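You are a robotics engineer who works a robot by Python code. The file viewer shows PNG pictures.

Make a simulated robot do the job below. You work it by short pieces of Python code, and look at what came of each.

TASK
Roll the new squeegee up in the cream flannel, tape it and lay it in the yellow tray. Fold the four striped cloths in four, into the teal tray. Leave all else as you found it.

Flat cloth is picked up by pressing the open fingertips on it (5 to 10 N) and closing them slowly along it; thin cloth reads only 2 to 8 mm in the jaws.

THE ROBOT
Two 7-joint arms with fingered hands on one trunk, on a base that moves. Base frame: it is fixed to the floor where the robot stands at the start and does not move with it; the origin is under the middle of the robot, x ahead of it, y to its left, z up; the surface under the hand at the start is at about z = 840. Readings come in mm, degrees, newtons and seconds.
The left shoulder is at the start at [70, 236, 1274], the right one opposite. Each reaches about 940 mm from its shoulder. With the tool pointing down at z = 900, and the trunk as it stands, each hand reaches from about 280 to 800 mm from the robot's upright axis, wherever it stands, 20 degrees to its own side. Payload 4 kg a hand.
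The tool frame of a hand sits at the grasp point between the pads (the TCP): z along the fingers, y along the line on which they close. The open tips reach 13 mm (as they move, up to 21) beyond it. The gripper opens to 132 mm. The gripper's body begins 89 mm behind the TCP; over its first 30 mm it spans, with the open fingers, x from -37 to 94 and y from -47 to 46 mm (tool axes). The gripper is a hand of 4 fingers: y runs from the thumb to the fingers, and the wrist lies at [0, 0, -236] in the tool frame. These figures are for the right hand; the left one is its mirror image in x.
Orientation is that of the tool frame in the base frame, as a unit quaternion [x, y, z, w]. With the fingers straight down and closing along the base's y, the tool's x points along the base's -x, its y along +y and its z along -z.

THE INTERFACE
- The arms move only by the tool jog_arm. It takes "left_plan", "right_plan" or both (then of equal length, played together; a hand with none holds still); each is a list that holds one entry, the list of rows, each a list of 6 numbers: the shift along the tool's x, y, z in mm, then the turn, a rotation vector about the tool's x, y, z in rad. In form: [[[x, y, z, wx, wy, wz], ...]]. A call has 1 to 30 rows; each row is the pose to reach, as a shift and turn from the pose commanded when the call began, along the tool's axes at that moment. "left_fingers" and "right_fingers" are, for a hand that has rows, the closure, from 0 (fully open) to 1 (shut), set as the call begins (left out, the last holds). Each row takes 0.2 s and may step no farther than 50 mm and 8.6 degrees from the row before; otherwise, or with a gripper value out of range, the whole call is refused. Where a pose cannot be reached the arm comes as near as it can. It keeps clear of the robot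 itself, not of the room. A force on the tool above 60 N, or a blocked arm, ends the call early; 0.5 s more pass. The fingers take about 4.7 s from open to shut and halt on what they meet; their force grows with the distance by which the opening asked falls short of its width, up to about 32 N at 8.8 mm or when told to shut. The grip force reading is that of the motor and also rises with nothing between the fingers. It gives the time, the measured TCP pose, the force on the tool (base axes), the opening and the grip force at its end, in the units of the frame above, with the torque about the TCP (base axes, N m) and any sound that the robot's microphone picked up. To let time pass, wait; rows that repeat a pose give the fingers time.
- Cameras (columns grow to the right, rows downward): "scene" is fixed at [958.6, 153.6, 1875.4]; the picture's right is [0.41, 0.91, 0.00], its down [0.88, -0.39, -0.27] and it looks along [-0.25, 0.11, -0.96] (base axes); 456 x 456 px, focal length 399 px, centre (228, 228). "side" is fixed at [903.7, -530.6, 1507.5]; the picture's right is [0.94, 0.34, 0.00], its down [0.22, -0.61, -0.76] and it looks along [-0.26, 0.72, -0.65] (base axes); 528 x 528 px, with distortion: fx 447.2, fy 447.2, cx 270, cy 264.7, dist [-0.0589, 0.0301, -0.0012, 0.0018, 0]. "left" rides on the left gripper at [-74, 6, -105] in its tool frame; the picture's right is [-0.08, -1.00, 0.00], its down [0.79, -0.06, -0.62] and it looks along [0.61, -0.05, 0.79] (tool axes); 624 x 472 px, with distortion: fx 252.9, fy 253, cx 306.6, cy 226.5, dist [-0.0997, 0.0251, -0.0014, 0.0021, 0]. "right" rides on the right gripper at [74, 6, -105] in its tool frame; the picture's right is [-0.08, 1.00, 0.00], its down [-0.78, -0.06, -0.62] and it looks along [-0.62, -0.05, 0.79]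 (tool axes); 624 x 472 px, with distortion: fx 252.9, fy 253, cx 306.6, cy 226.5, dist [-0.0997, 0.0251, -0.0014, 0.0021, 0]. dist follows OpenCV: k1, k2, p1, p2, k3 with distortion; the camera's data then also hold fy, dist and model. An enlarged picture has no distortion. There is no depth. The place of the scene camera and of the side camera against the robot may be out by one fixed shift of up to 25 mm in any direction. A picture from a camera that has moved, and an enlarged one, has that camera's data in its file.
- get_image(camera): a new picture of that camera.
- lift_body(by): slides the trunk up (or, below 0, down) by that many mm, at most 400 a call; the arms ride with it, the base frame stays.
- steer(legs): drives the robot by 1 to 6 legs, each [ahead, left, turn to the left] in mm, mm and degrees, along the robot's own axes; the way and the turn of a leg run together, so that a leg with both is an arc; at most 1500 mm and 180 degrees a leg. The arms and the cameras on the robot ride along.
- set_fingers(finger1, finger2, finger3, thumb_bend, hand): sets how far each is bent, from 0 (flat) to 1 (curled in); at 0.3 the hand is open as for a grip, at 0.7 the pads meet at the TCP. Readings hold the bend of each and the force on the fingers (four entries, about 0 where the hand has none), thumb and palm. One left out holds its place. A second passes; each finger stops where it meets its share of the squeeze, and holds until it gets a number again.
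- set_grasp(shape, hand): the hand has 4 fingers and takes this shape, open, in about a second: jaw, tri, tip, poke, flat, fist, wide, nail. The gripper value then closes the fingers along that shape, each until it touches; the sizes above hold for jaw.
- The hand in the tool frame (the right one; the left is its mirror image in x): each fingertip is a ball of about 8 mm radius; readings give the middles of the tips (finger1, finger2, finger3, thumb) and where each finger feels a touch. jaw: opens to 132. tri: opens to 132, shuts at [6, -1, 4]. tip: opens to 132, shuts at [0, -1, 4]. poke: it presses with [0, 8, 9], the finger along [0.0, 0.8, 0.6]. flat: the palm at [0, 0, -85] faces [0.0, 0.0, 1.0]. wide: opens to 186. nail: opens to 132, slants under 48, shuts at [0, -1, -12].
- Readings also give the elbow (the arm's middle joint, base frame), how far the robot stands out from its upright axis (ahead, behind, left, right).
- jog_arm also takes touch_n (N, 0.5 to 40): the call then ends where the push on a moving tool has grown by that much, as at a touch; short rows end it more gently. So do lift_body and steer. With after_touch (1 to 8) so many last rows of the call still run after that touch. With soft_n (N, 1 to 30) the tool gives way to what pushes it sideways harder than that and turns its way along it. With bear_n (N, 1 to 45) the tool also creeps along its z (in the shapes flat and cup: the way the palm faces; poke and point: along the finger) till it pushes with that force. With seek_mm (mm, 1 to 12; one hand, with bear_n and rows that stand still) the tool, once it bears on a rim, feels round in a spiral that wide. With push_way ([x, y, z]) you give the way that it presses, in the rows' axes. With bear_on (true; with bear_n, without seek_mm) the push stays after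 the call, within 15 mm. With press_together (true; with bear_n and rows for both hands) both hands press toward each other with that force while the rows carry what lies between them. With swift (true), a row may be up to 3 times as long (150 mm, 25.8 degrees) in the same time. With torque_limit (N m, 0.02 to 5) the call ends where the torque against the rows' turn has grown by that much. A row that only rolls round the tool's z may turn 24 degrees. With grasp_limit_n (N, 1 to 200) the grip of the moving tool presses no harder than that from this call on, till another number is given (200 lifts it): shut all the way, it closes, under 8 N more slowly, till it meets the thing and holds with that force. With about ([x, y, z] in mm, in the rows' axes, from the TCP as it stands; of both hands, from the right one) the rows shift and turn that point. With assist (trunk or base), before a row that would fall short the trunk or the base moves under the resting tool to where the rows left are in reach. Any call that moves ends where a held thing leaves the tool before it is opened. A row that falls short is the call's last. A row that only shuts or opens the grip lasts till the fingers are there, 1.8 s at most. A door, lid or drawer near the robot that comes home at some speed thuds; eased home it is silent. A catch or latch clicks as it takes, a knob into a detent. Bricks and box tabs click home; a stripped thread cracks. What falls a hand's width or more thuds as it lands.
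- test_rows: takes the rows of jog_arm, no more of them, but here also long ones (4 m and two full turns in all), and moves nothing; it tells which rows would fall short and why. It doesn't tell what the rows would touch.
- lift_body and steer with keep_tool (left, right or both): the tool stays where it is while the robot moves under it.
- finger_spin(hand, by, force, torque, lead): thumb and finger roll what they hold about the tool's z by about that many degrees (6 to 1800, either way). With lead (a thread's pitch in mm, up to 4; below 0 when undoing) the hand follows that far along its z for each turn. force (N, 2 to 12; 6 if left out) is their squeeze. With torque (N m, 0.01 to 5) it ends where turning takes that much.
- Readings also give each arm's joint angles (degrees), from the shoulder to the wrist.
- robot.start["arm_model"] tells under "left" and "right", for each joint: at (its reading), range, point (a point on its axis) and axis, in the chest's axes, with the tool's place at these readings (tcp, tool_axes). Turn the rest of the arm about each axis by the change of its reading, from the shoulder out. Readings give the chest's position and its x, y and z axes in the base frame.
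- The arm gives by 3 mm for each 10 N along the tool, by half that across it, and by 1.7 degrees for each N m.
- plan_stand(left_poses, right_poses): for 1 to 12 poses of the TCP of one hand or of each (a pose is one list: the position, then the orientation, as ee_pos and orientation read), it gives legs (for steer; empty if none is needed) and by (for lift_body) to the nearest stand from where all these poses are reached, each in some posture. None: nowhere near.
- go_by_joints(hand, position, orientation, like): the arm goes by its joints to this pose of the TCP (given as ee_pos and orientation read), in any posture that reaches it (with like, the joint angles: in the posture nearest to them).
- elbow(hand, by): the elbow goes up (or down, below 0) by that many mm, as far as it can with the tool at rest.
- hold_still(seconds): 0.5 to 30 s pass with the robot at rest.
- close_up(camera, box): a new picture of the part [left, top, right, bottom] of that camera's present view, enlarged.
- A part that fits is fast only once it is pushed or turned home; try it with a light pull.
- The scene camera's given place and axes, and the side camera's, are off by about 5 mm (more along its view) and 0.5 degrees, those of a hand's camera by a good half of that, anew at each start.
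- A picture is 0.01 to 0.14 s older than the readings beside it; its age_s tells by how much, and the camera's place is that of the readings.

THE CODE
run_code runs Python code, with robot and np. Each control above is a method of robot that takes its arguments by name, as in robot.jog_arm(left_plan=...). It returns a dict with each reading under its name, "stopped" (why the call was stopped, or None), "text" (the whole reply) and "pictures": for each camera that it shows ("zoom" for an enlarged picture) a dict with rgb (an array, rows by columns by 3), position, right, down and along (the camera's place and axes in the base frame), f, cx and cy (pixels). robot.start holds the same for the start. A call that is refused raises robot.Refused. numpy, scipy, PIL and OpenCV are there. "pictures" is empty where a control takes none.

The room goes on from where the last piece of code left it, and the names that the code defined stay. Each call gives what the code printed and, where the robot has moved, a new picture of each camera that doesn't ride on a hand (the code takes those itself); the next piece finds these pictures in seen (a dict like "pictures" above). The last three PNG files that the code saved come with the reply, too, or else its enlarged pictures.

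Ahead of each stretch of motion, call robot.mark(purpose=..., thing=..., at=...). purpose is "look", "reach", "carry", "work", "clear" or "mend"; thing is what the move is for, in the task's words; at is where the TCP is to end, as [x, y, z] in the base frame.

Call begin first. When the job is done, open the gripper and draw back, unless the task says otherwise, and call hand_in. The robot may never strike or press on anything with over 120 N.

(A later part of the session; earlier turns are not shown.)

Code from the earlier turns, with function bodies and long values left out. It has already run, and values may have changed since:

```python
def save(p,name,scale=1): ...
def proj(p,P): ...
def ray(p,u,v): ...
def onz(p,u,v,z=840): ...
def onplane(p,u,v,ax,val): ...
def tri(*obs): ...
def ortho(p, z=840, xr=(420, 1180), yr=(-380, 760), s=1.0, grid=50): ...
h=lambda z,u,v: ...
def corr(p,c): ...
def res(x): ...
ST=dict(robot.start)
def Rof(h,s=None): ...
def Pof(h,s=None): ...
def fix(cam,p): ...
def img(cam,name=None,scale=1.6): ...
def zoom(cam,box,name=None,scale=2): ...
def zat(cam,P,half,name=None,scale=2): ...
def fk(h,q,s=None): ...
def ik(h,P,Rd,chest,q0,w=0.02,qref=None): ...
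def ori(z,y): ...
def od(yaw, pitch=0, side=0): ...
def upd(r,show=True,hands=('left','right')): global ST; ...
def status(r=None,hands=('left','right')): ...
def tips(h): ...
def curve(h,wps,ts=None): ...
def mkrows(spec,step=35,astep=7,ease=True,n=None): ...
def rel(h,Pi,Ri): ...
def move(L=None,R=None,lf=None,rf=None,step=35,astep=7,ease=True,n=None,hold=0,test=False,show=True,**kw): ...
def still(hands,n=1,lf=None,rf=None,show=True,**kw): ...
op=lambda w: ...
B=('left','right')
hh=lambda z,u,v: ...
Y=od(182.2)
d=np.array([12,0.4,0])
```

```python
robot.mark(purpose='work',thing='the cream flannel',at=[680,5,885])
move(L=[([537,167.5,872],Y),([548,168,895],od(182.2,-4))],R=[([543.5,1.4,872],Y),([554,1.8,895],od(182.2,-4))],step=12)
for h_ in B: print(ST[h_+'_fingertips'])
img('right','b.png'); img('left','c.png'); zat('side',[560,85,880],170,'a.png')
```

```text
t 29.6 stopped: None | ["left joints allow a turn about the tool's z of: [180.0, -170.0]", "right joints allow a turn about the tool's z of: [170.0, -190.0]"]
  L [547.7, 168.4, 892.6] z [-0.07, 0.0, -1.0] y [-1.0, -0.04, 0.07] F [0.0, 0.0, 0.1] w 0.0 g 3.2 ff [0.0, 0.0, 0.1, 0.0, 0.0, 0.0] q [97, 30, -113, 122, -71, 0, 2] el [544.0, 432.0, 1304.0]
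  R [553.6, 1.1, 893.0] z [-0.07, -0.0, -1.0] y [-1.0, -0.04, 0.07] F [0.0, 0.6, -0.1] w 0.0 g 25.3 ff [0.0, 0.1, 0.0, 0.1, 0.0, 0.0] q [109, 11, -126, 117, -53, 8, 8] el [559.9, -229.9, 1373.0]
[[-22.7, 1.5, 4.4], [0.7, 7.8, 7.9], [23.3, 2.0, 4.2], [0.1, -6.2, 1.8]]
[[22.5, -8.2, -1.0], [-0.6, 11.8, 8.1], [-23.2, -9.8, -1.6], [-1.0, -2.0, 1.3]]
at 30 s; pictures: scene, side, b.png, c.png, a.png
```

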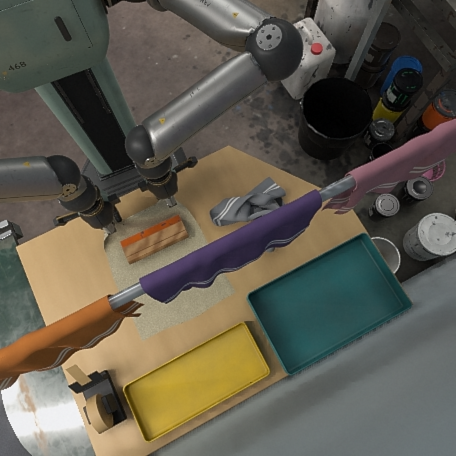

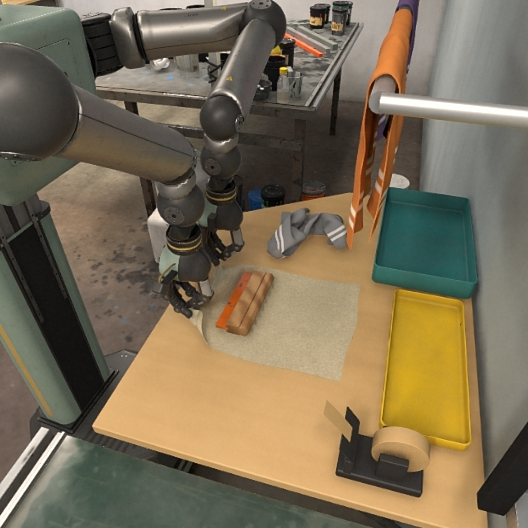

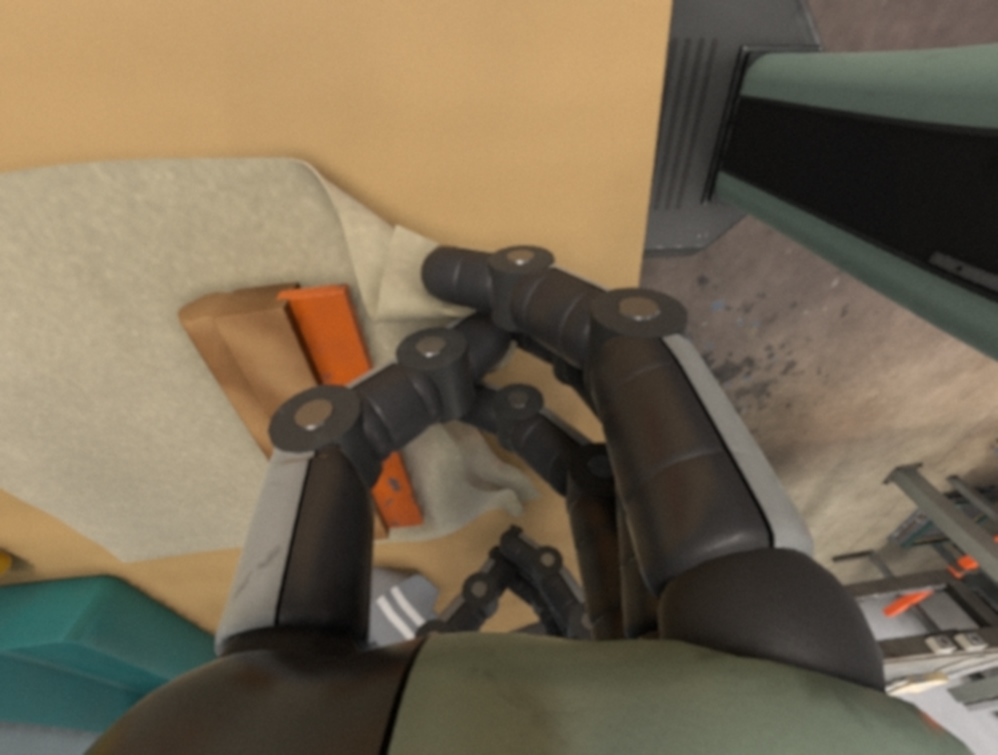

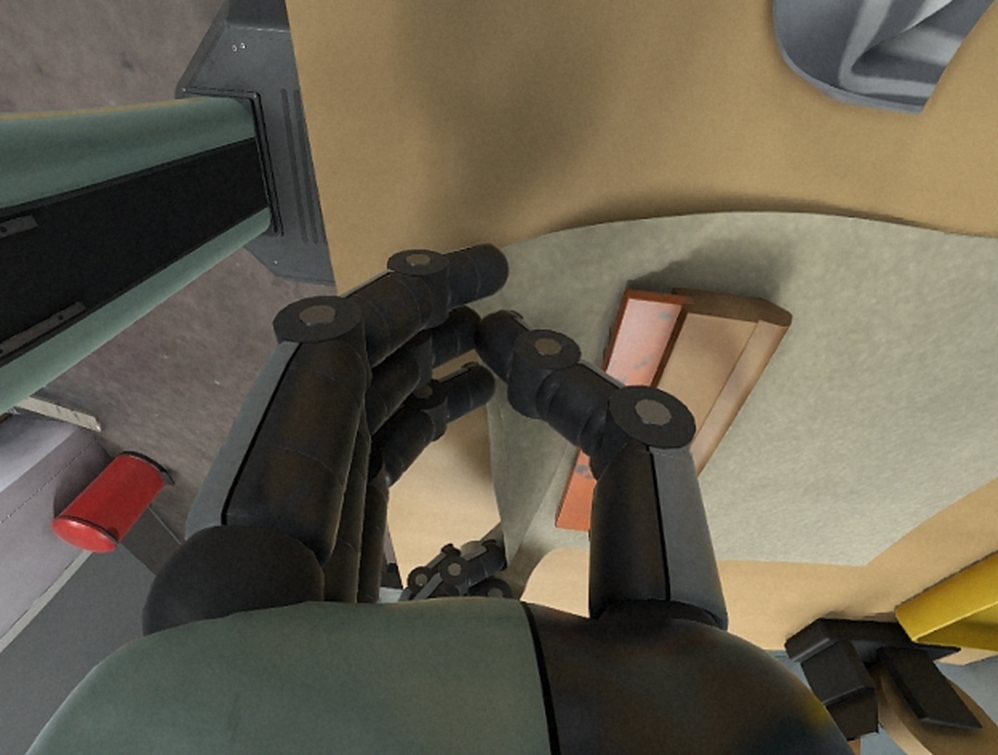

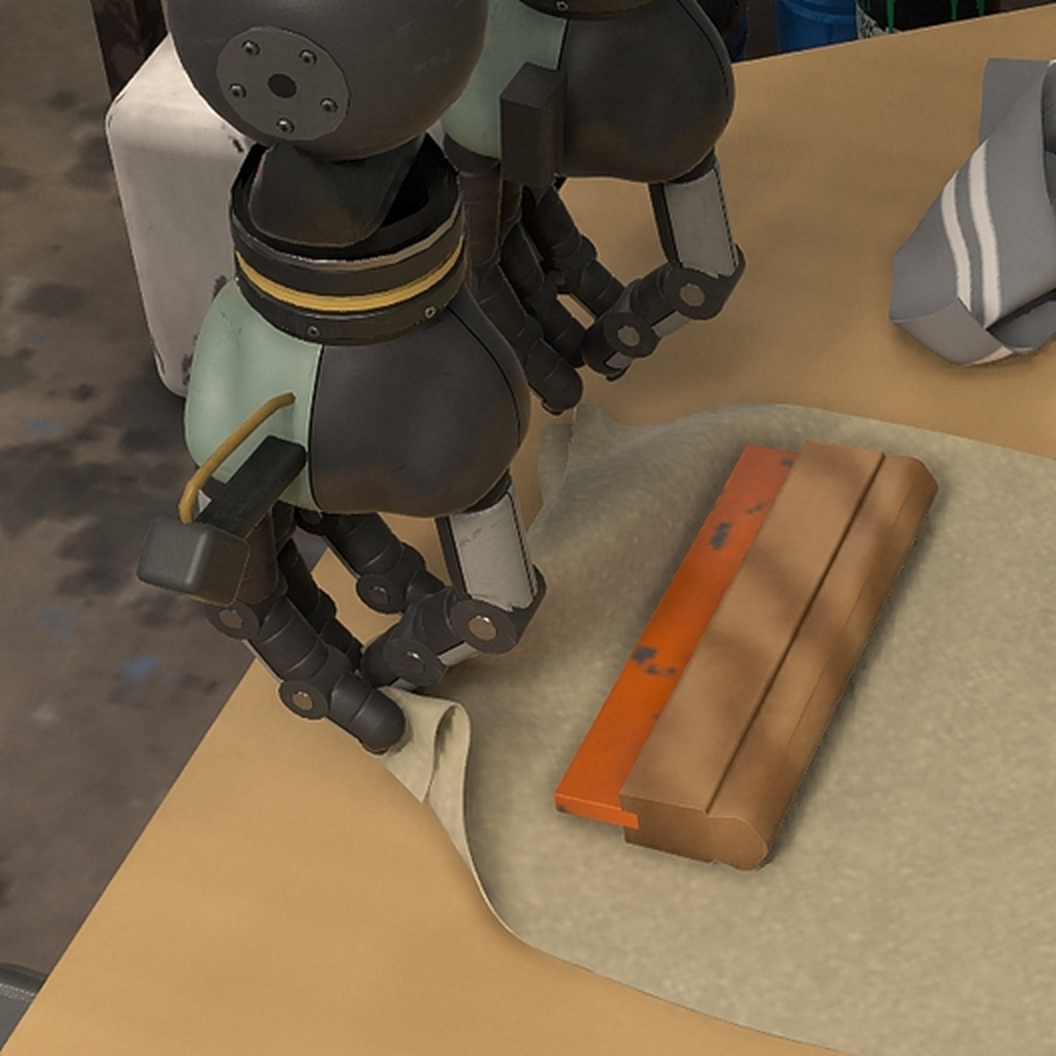

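```python
a1=zat('side',[540,170,865],75,'a.png'); a2=zoom('right',[220,240,380,380],'b.png'); a3=zat('scene',[550,150,860],110,'c.png')
```

```text
at 30 s; pictures: a.png, b.png, c.png
```

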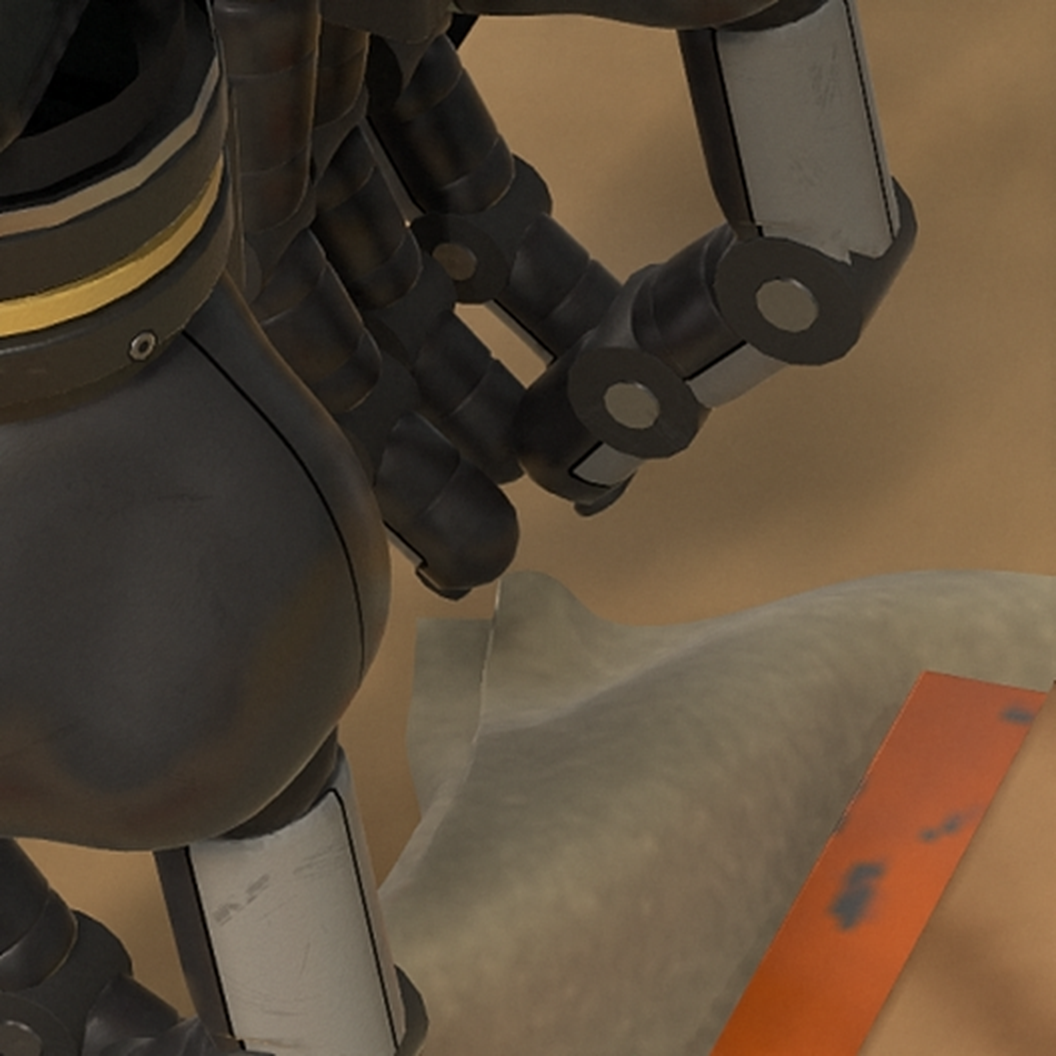

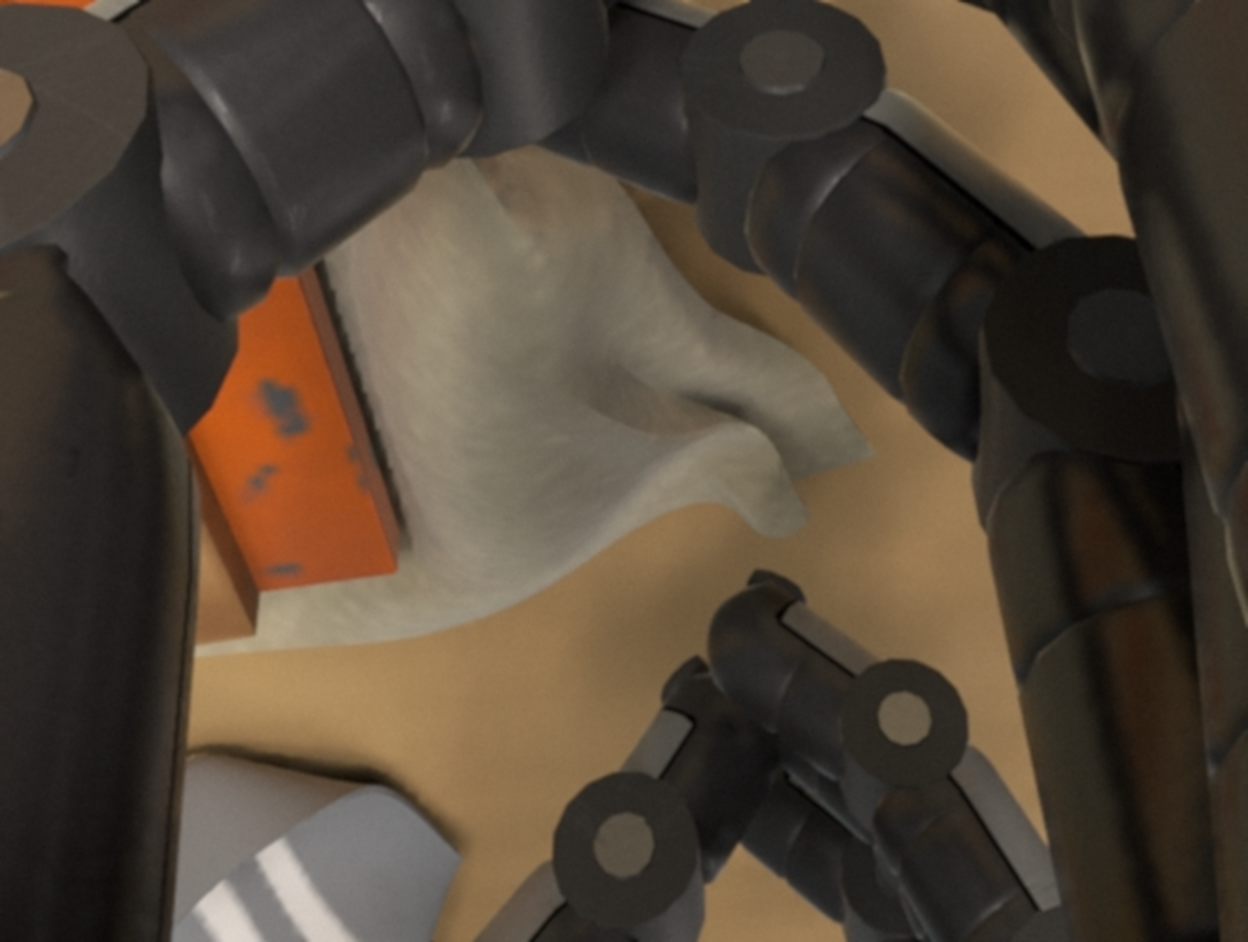

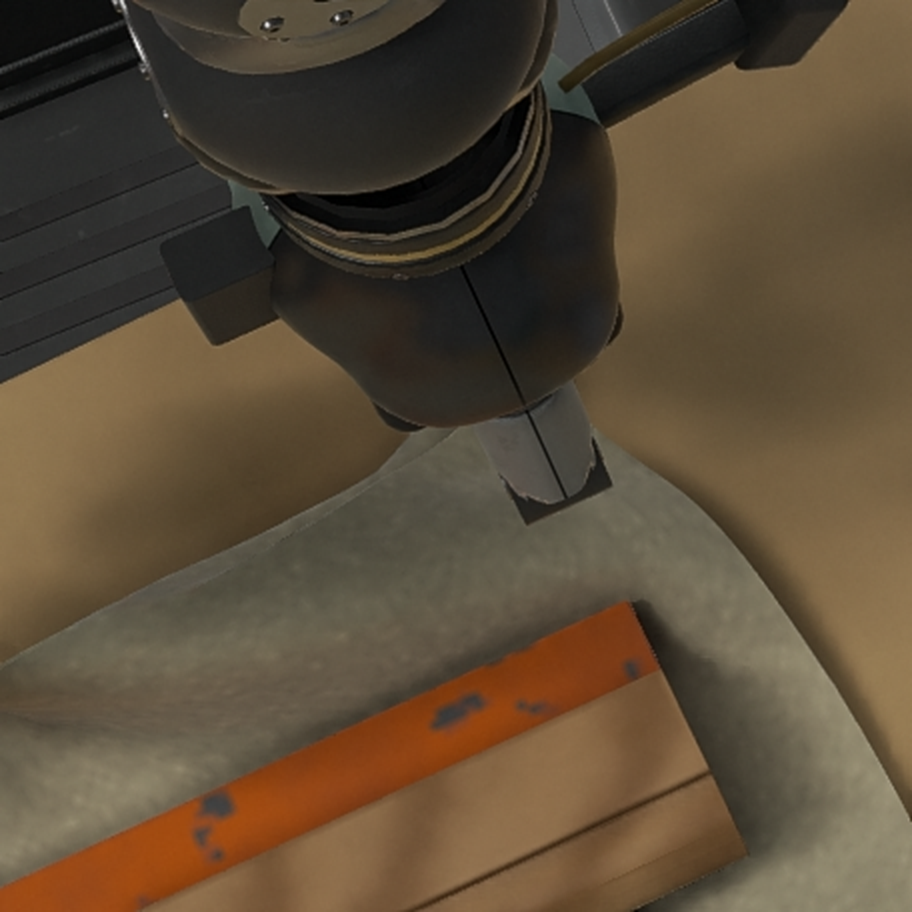

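```python
print('corner',tri(hh(a1,418,620),hh(a2,872,457)))
print('ridge end',tri(hh(a1,515,573),hh(a2,785,535)))
print('side low',tri(hh(a1,625,627),hh(a2,700,503)))
print('edge bend',tri(hh(a1,408,740),hh(a2,815,365)))
print('blade L',tri(hh(a1,926,672),hh(a2,398,572),hh(a3,630,602)))
pl=img('left'); ortho(pl,z=845,xr=(470,700),yr=(40,260),s=4,grid=20).save('a.png')
```

```text
corner (array([518.7, 171.8, 840.3]), [1.6, 1.6])
ridge end (array([535.2, 172.1, 853.4]), [1.9, 1.9])
side low (array([548.6, 178.3, 842.2]), [1.7, 1.7])
edge bend (array([528.5, 147.3, 839.5]), [2.3, 2.3])
blade L (array([598.2, 172.8, 853.1]), [1.4, 2.3, 1.0])
at 30 s; pictures: a.png
```

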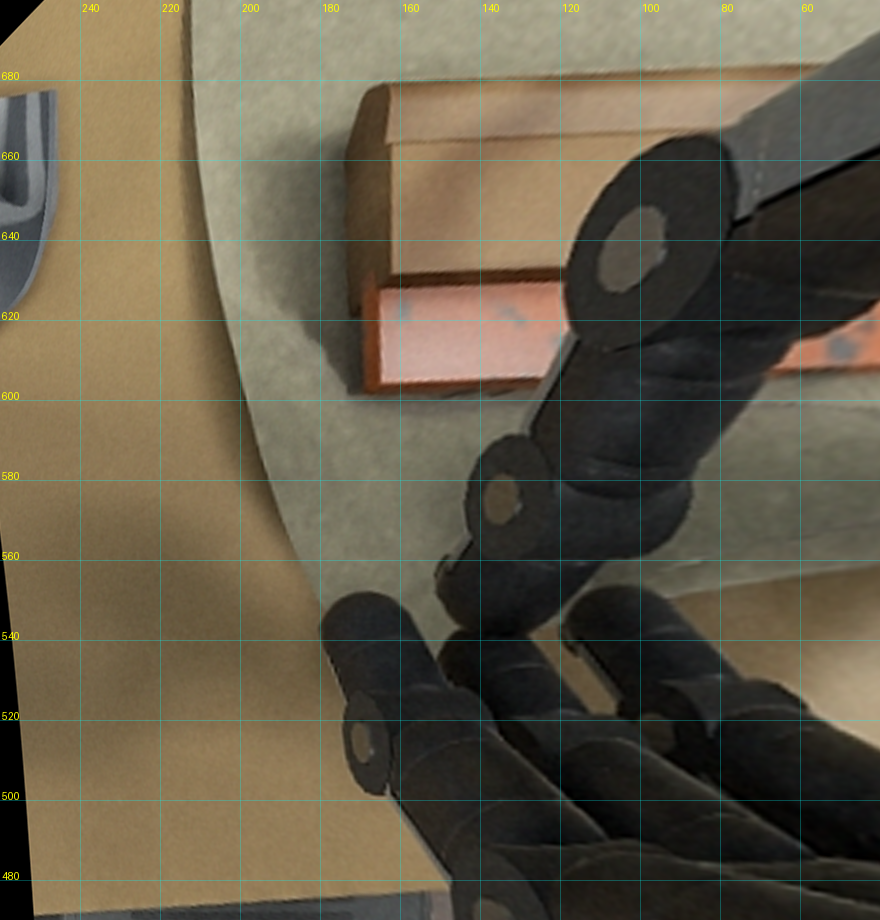

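```python
robot.mark(purpose='mend',thing='the cream flannel',at=[560,153,856])
Y4=od(182.2,-4)
move(L=[([552,156,876],Y4)],lf=op(37),n=5,show=False)
move(L=[([554,153,858],Y4)],n=3,show=False)
still(['left'],n=4,bear_n=7)
print(tips('left').round(1)); img('left','a.png')
move(L=[Pof('left')+[8,0,0]],n=6,ease=False,hold=3,lf=1,bear_n=7,grasp_limit_n=25)
print(ST['left_fingertips'])
zoom('left',[230,110,400,300],'b.png'); zat('side',[560,150,865],90,'c.png')
```

```text
t 33.1 stopped: None | ["left joints allow a turn about the tool's z of: [180.0, -170.0]"]
  L [554.2, 153.1, 857.4] z [-0.06, 0.0, -1.0] y [-1.0, -0.04, 0.06] F [-0.4, 1.2, 7.8] w 37.0 g 0.1 ff [0.1, 0.0, 0.0, 0.0, 0.0, 0.0] q [93, 26, -114, 117, -69, -4, 1] el [554.0, 411.9, 1279.1]
[[527.3 175.2 854.3]
 [527.  152.  852.9]
 [528.4 129.  854. ]
 [581.  153.4 853. ]]
t 35.4 stopped: None | ["left joints allow a turn about the tool's z of: [180.0, -170.0]"]
  L [562.7, 153.1, 857.7] z [-0.07, -0.0, -1.0] y [-1.0, -0.04, 0.07] F [1.6, 0.2, 8.1] w 0.0 g 25.6 ff [0.0, 0.0, 0.1, 0.0, 0.0, 0.1] q [93, 26, -114, 116, -68, -3, -1] el [553.9, 412.0, 1280.0]
[[-23.5, -3.5, 1.9], [0.6, 6.3, 7.2], [23.3, -4.4, 1.9], [-0.5, -7.3, 3.6]]
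at 36 s; pictures: scene, side, a.png, b.png, c.png
```

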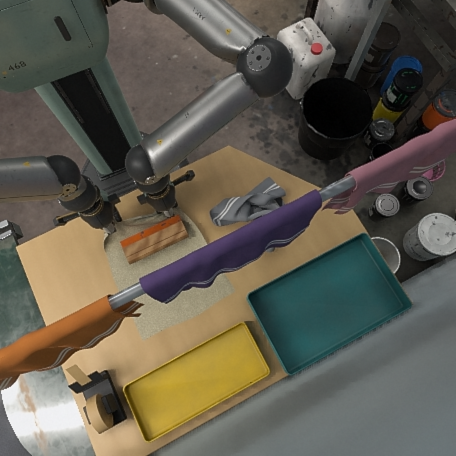

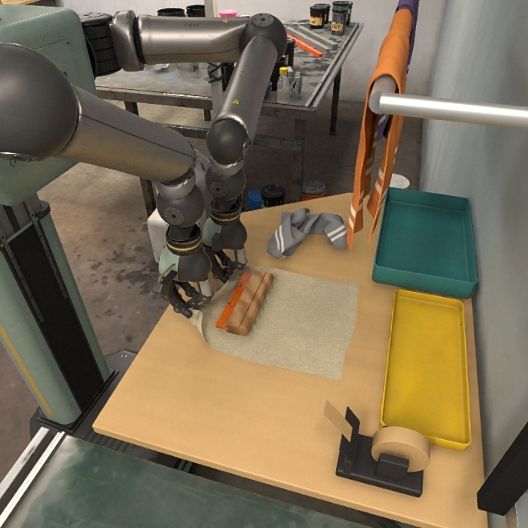

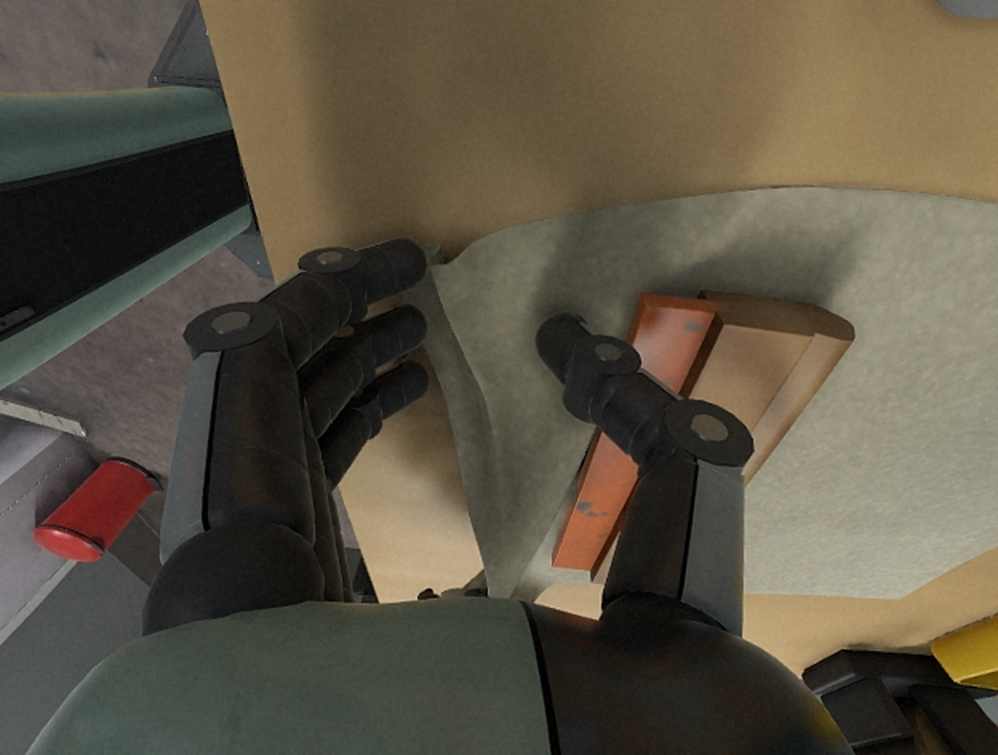

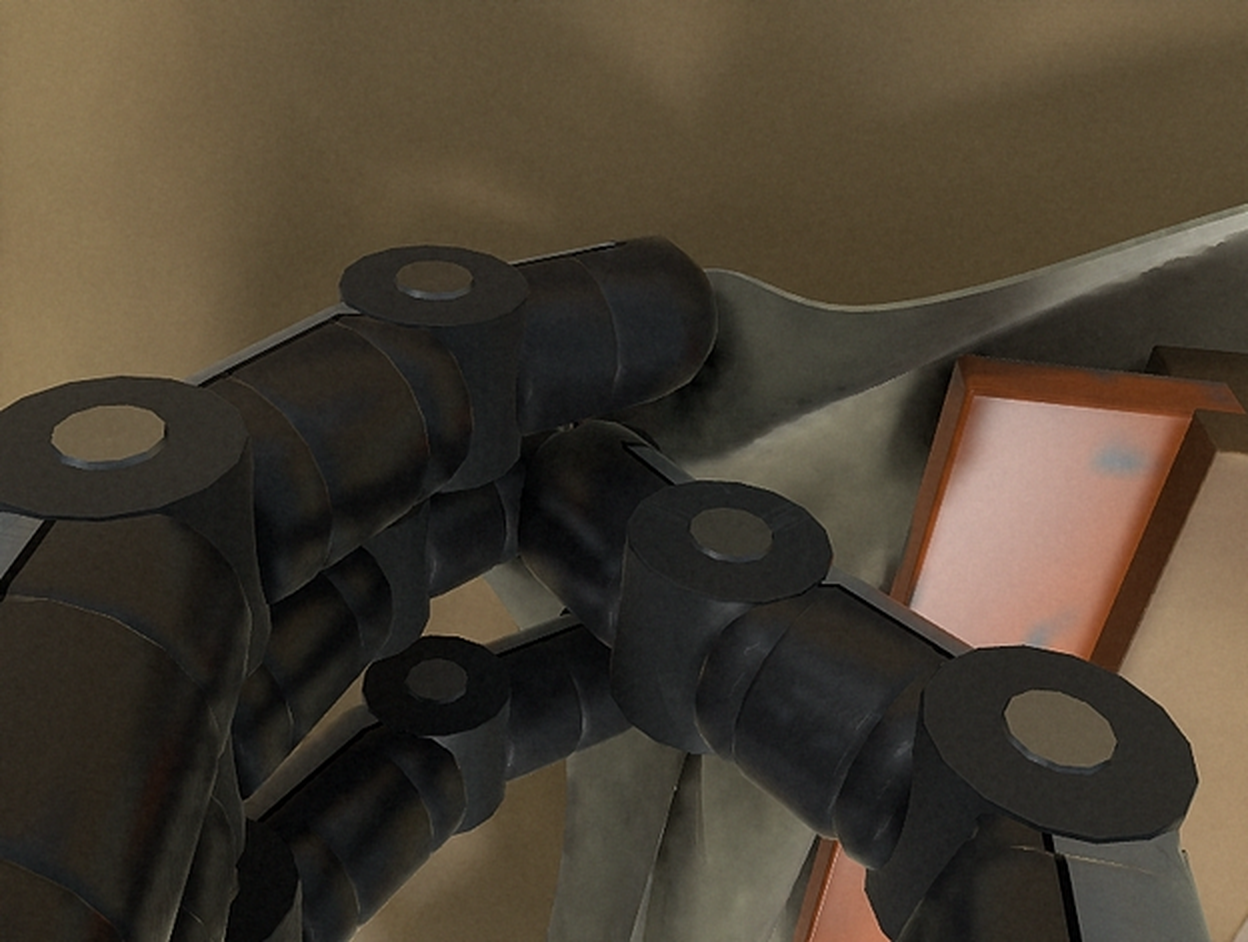

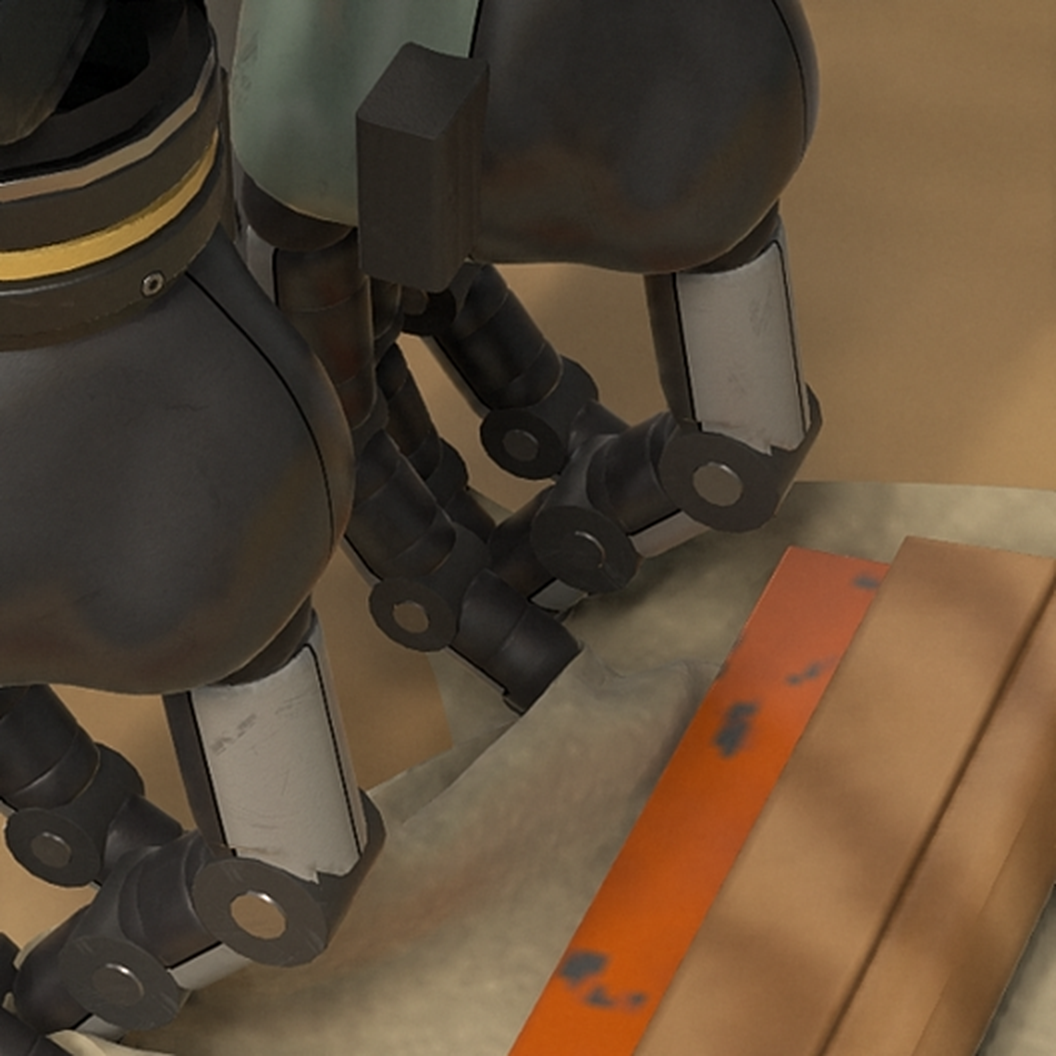

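```python
robot.mark(purpose='work',thing='the cream flannel',at=[572,158,890])
move(L=[([564,154,872],Y4),([572,158,890],Y4)],step=12)
print(ST['left_fingertips'])
img('left','a.png'); img('right','b.png'); zat('side',[570,110,875],130,'c.png')
```

```text
t 37.2 stopped: None | ["left joints allow a turn about the tool's z of: [180.0, -170.0]"]
  L [570.7, 158.4, 886.7] z [-0.07, -0.0, -1.0] y [-1.0, -0.04, 0.07] F [-0.2, -0.5, -0.1] w 0.0 g 24.8 ff [0.0, 0.0, 0.0, 0.0, 0.0, 0.0] q [96, 28, -112, 117, -71, 0, -1] el [550.1, 420.8, 1298.2]
[[-22.3, -11.9, -0.6], [0.2, 8.7, 7.7], [22.4, -11.2, -0.8], [0.1, 1.1, 1.1]]
at 37 s; pictures: scene, side, a.png, b.png, c.png
```

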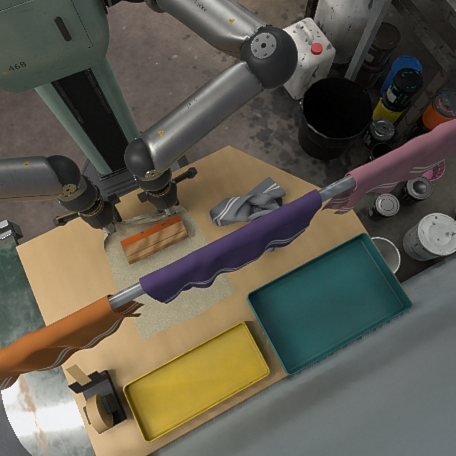

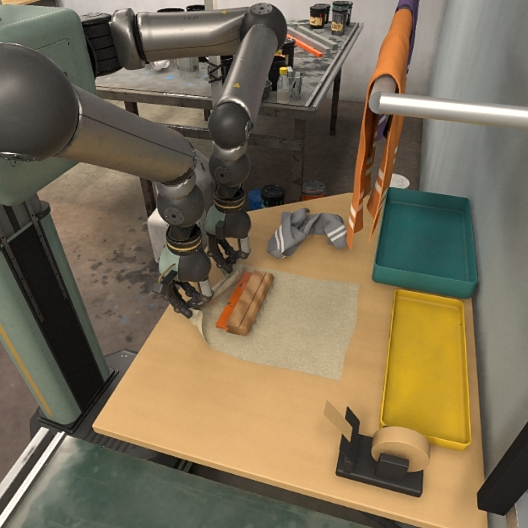

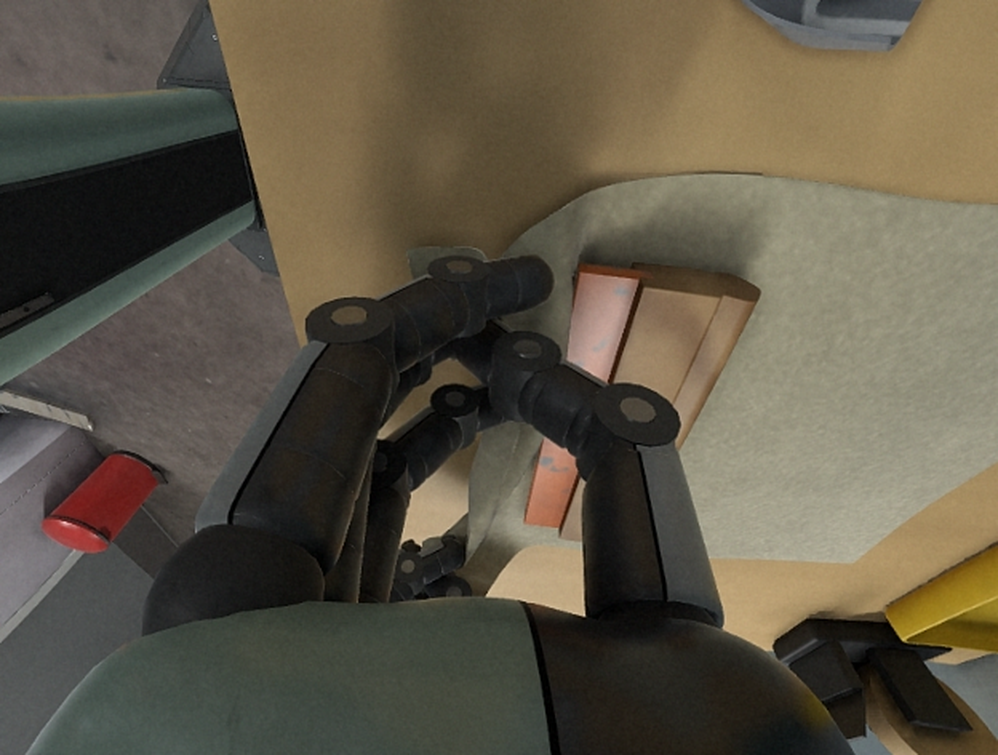

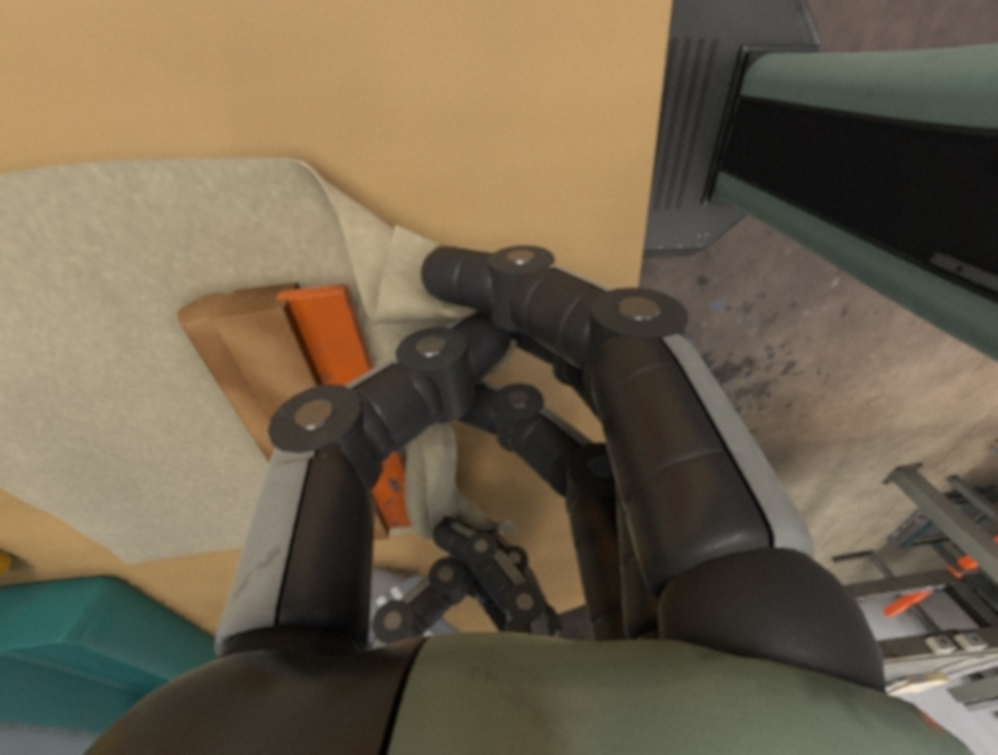

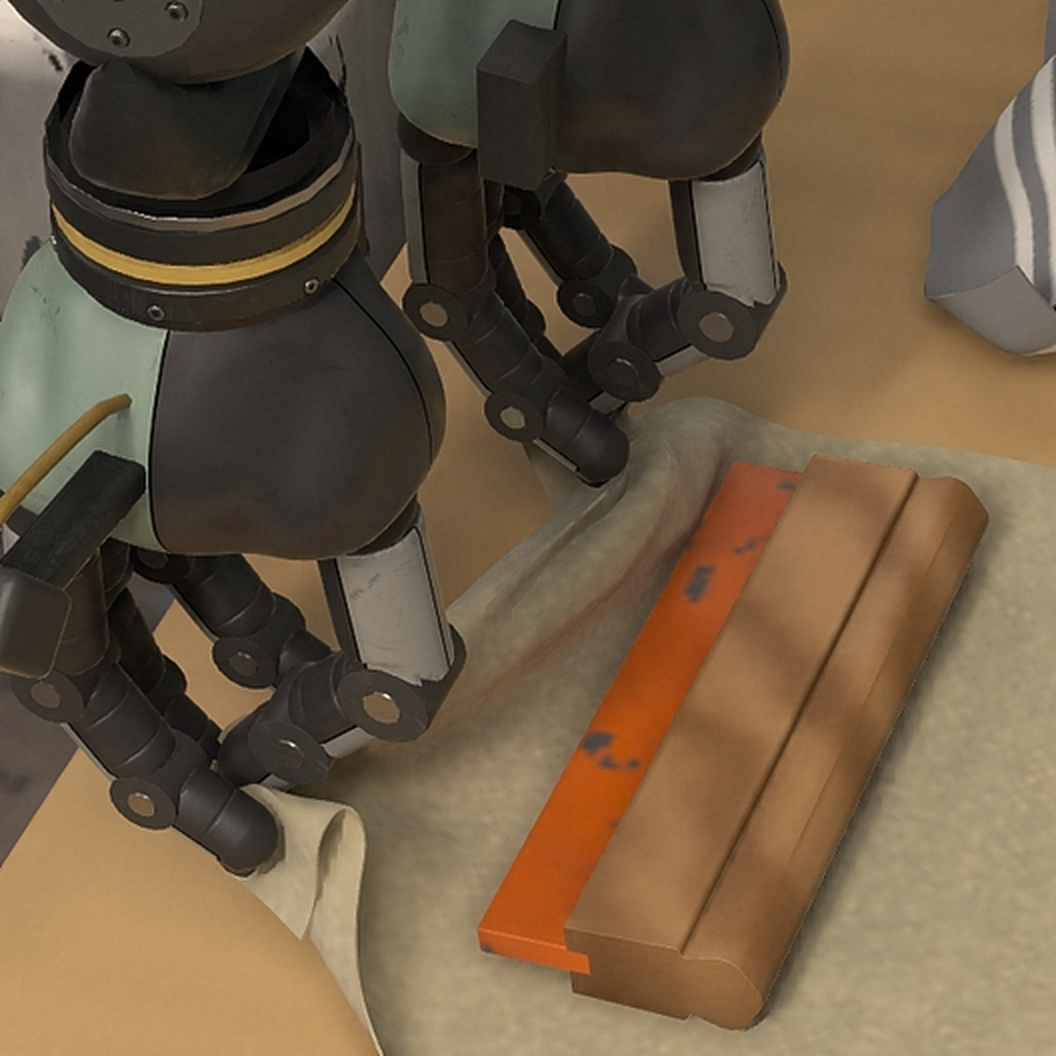

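```python
move(L=[([586,170,894],od(182.2,-8)),([604,178,896],od(182.2,-14))],R=[([580,2,912],od(182.2,-8)),([615,3,918],od(182.2,-14))],step=12)
print(ST['left_fingertips'],ST['right_fingertips'])
img('left','a.png'); img('right','b.png'); zat('side',[610,100,875],150,'c.png')
```

```text
t 39.2 stopped: None | ["left joints allow a turn about the tool's z of: [170.0, -190.0]", "right joints allow a turn about the tool's z of: [190.0, -170.0]"]
  L [604.3, 177.6, 895.7] z [-0.24, 0.01, -0.97] y [-0.97, -0.04, 0.24] F [0.5, -0.3, 0.2] w 0.0 g 25.1 ff [0.0, 0.0, 0.0, 0.0, 0.0, 0.0] q [99, 26, -116, 103, -71, 17, -12] el [551.9, 409.9, 1314.0]
  R [614.8, 2.3, 917.8] z [-0.24, -0.0, -0.97] y [-0.97, -0.04, 0.24] F [0.0, -0.1, -0.3] w 0.0 g 24.7 ff [0.0, 0.1, 0.0, 0.0, 0.0, 0.0] q [110, 9, -127, 97, -56, 29, -6] el [561.1, -218.1, 1373.8]
[[-22.9, -11.9, -1.3], [-0.6, 10.5, 8.4], [23.4, -11.5, -1.6], [-0.4, 2.3, -0.4]] [[22.5, -8.2, -1.0], [-0.6, 11.8, 8.1], [-22.9, -10.6, -0.7], [-1.0, -2.0, 1.3]]
at 41 s; pictures: scene, side, a.png, b.png, c.png
```

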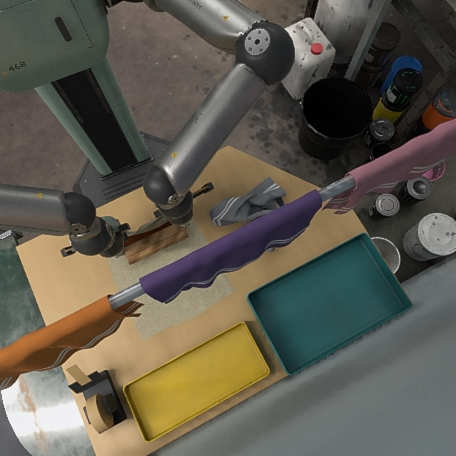

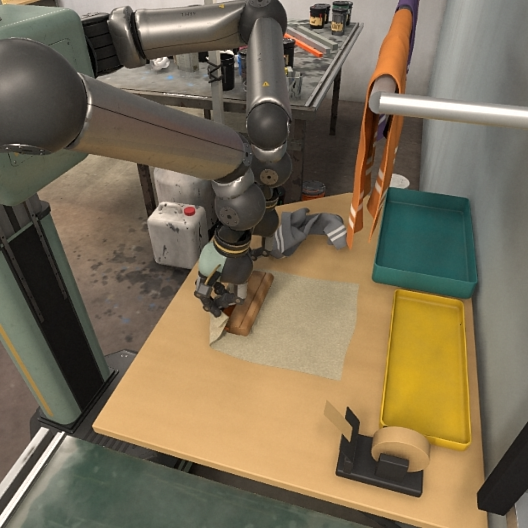

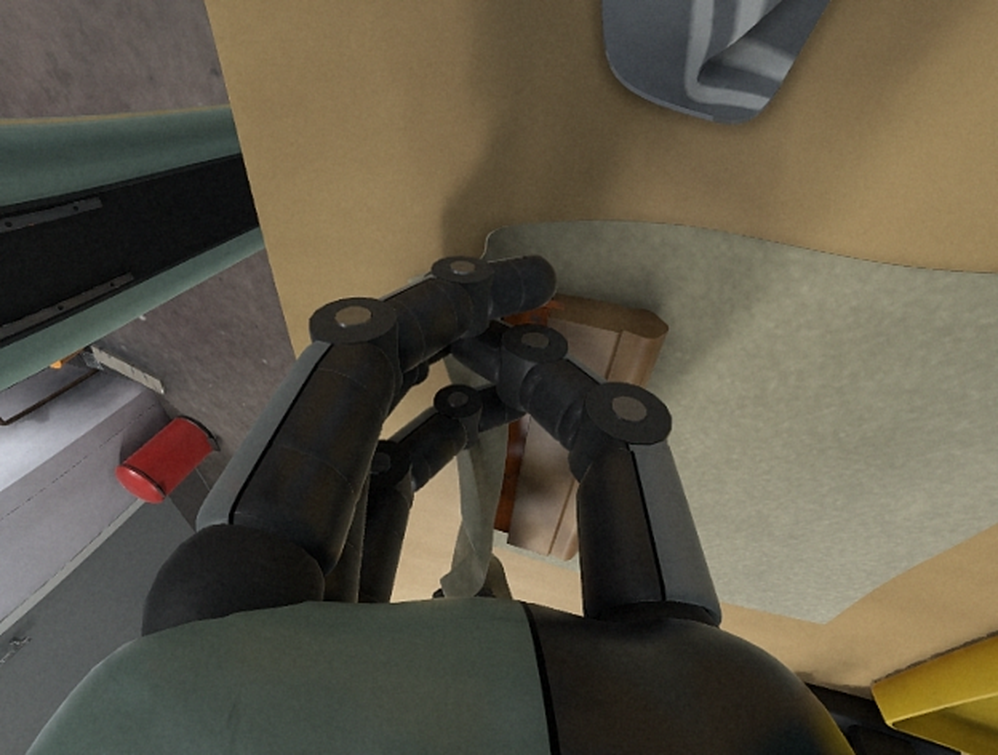

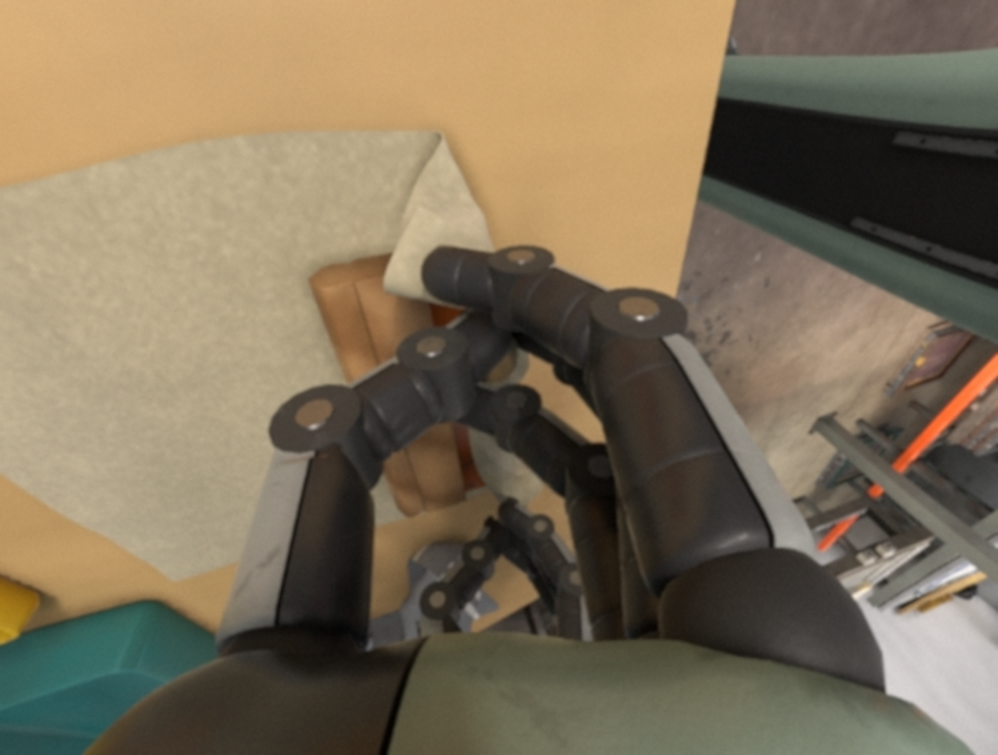

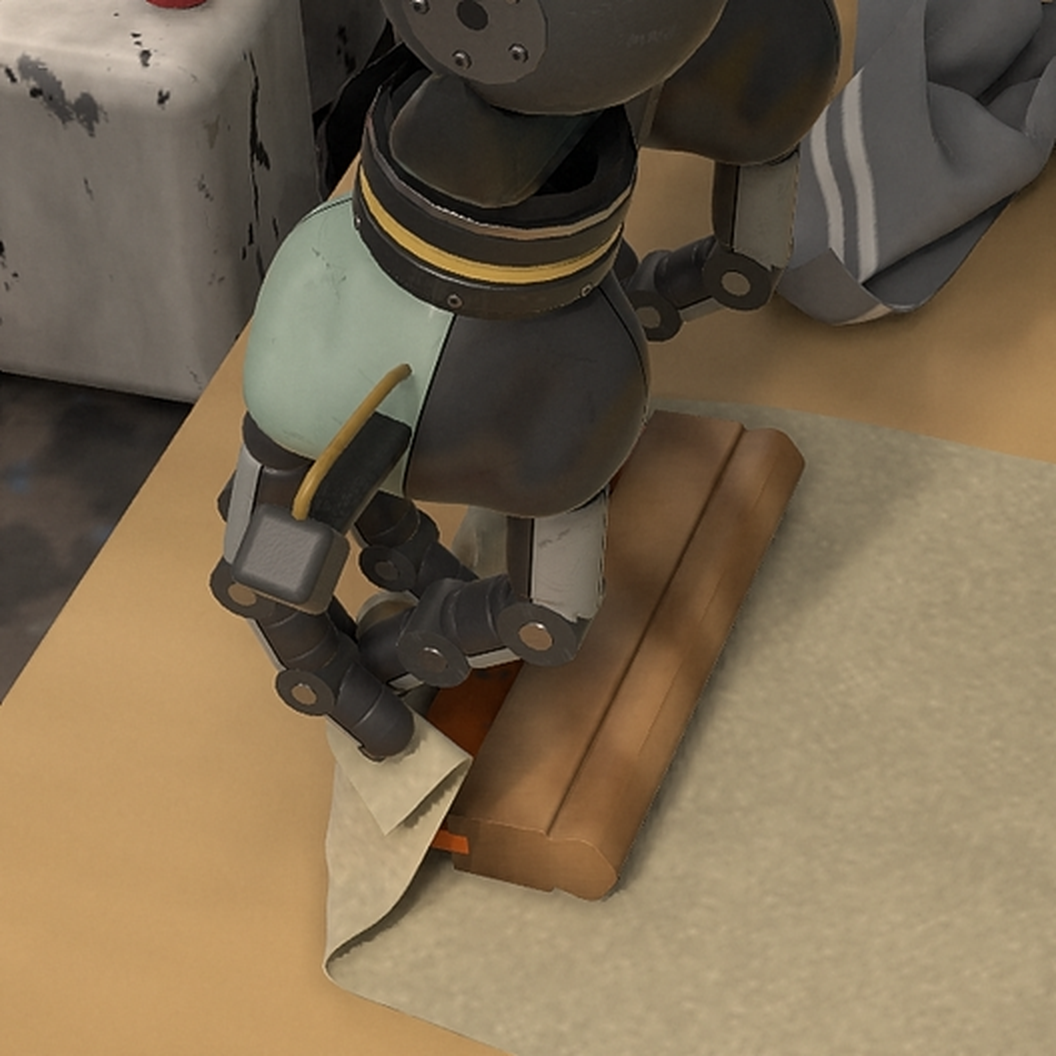

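```python
move(L=[([628,180,892],od(182.2,-18)),([648,181,884],od(182.2,-20))],R=[([648,4,908],od(182.2,-18)),([672,5,888],od(182.2,-20))],step=12)
img('left','a.png'); img('right','b.png'); zat('side',[640,80,875],150,'c.png')
```

```text
t 44.7 stopped: None | ["left joints allow a turn about the tool's z of: [160.0, -200.0]", "right joints allow a turn about the tool's z of: [200.0, -160.0]"]
  L [647.8, 181.5, 883.8] z [-0.35, -0.01, -0.94] y [-0.94, -0.04, 0.35] F [0.3, -0.1, -0.2] w 0.0 g 3.0 ff [0.0, 0.1, 0.0, 0.0, 0.1, 0.1] q [97, 19, -120, 84, -73, 28, -26] el [566.1, 370.9, 1301.9]
  R [672.0, 6.1, 887.9] z [-0.34, 0.0, -0.94] y [-0.94, -0.04, 0.34] F [-0.2, 0.3, -0.4] w 0.0 g 25.2 ff [0.1, 0.0, 0.0, 0.0, 0.0, 0.0] q [101, 2, -129, 72, -62, 40, -22] el [573.1, -174.1, 1321.9]
at 45 s; pictures: scene, side, a.png, b.png, c.png
```

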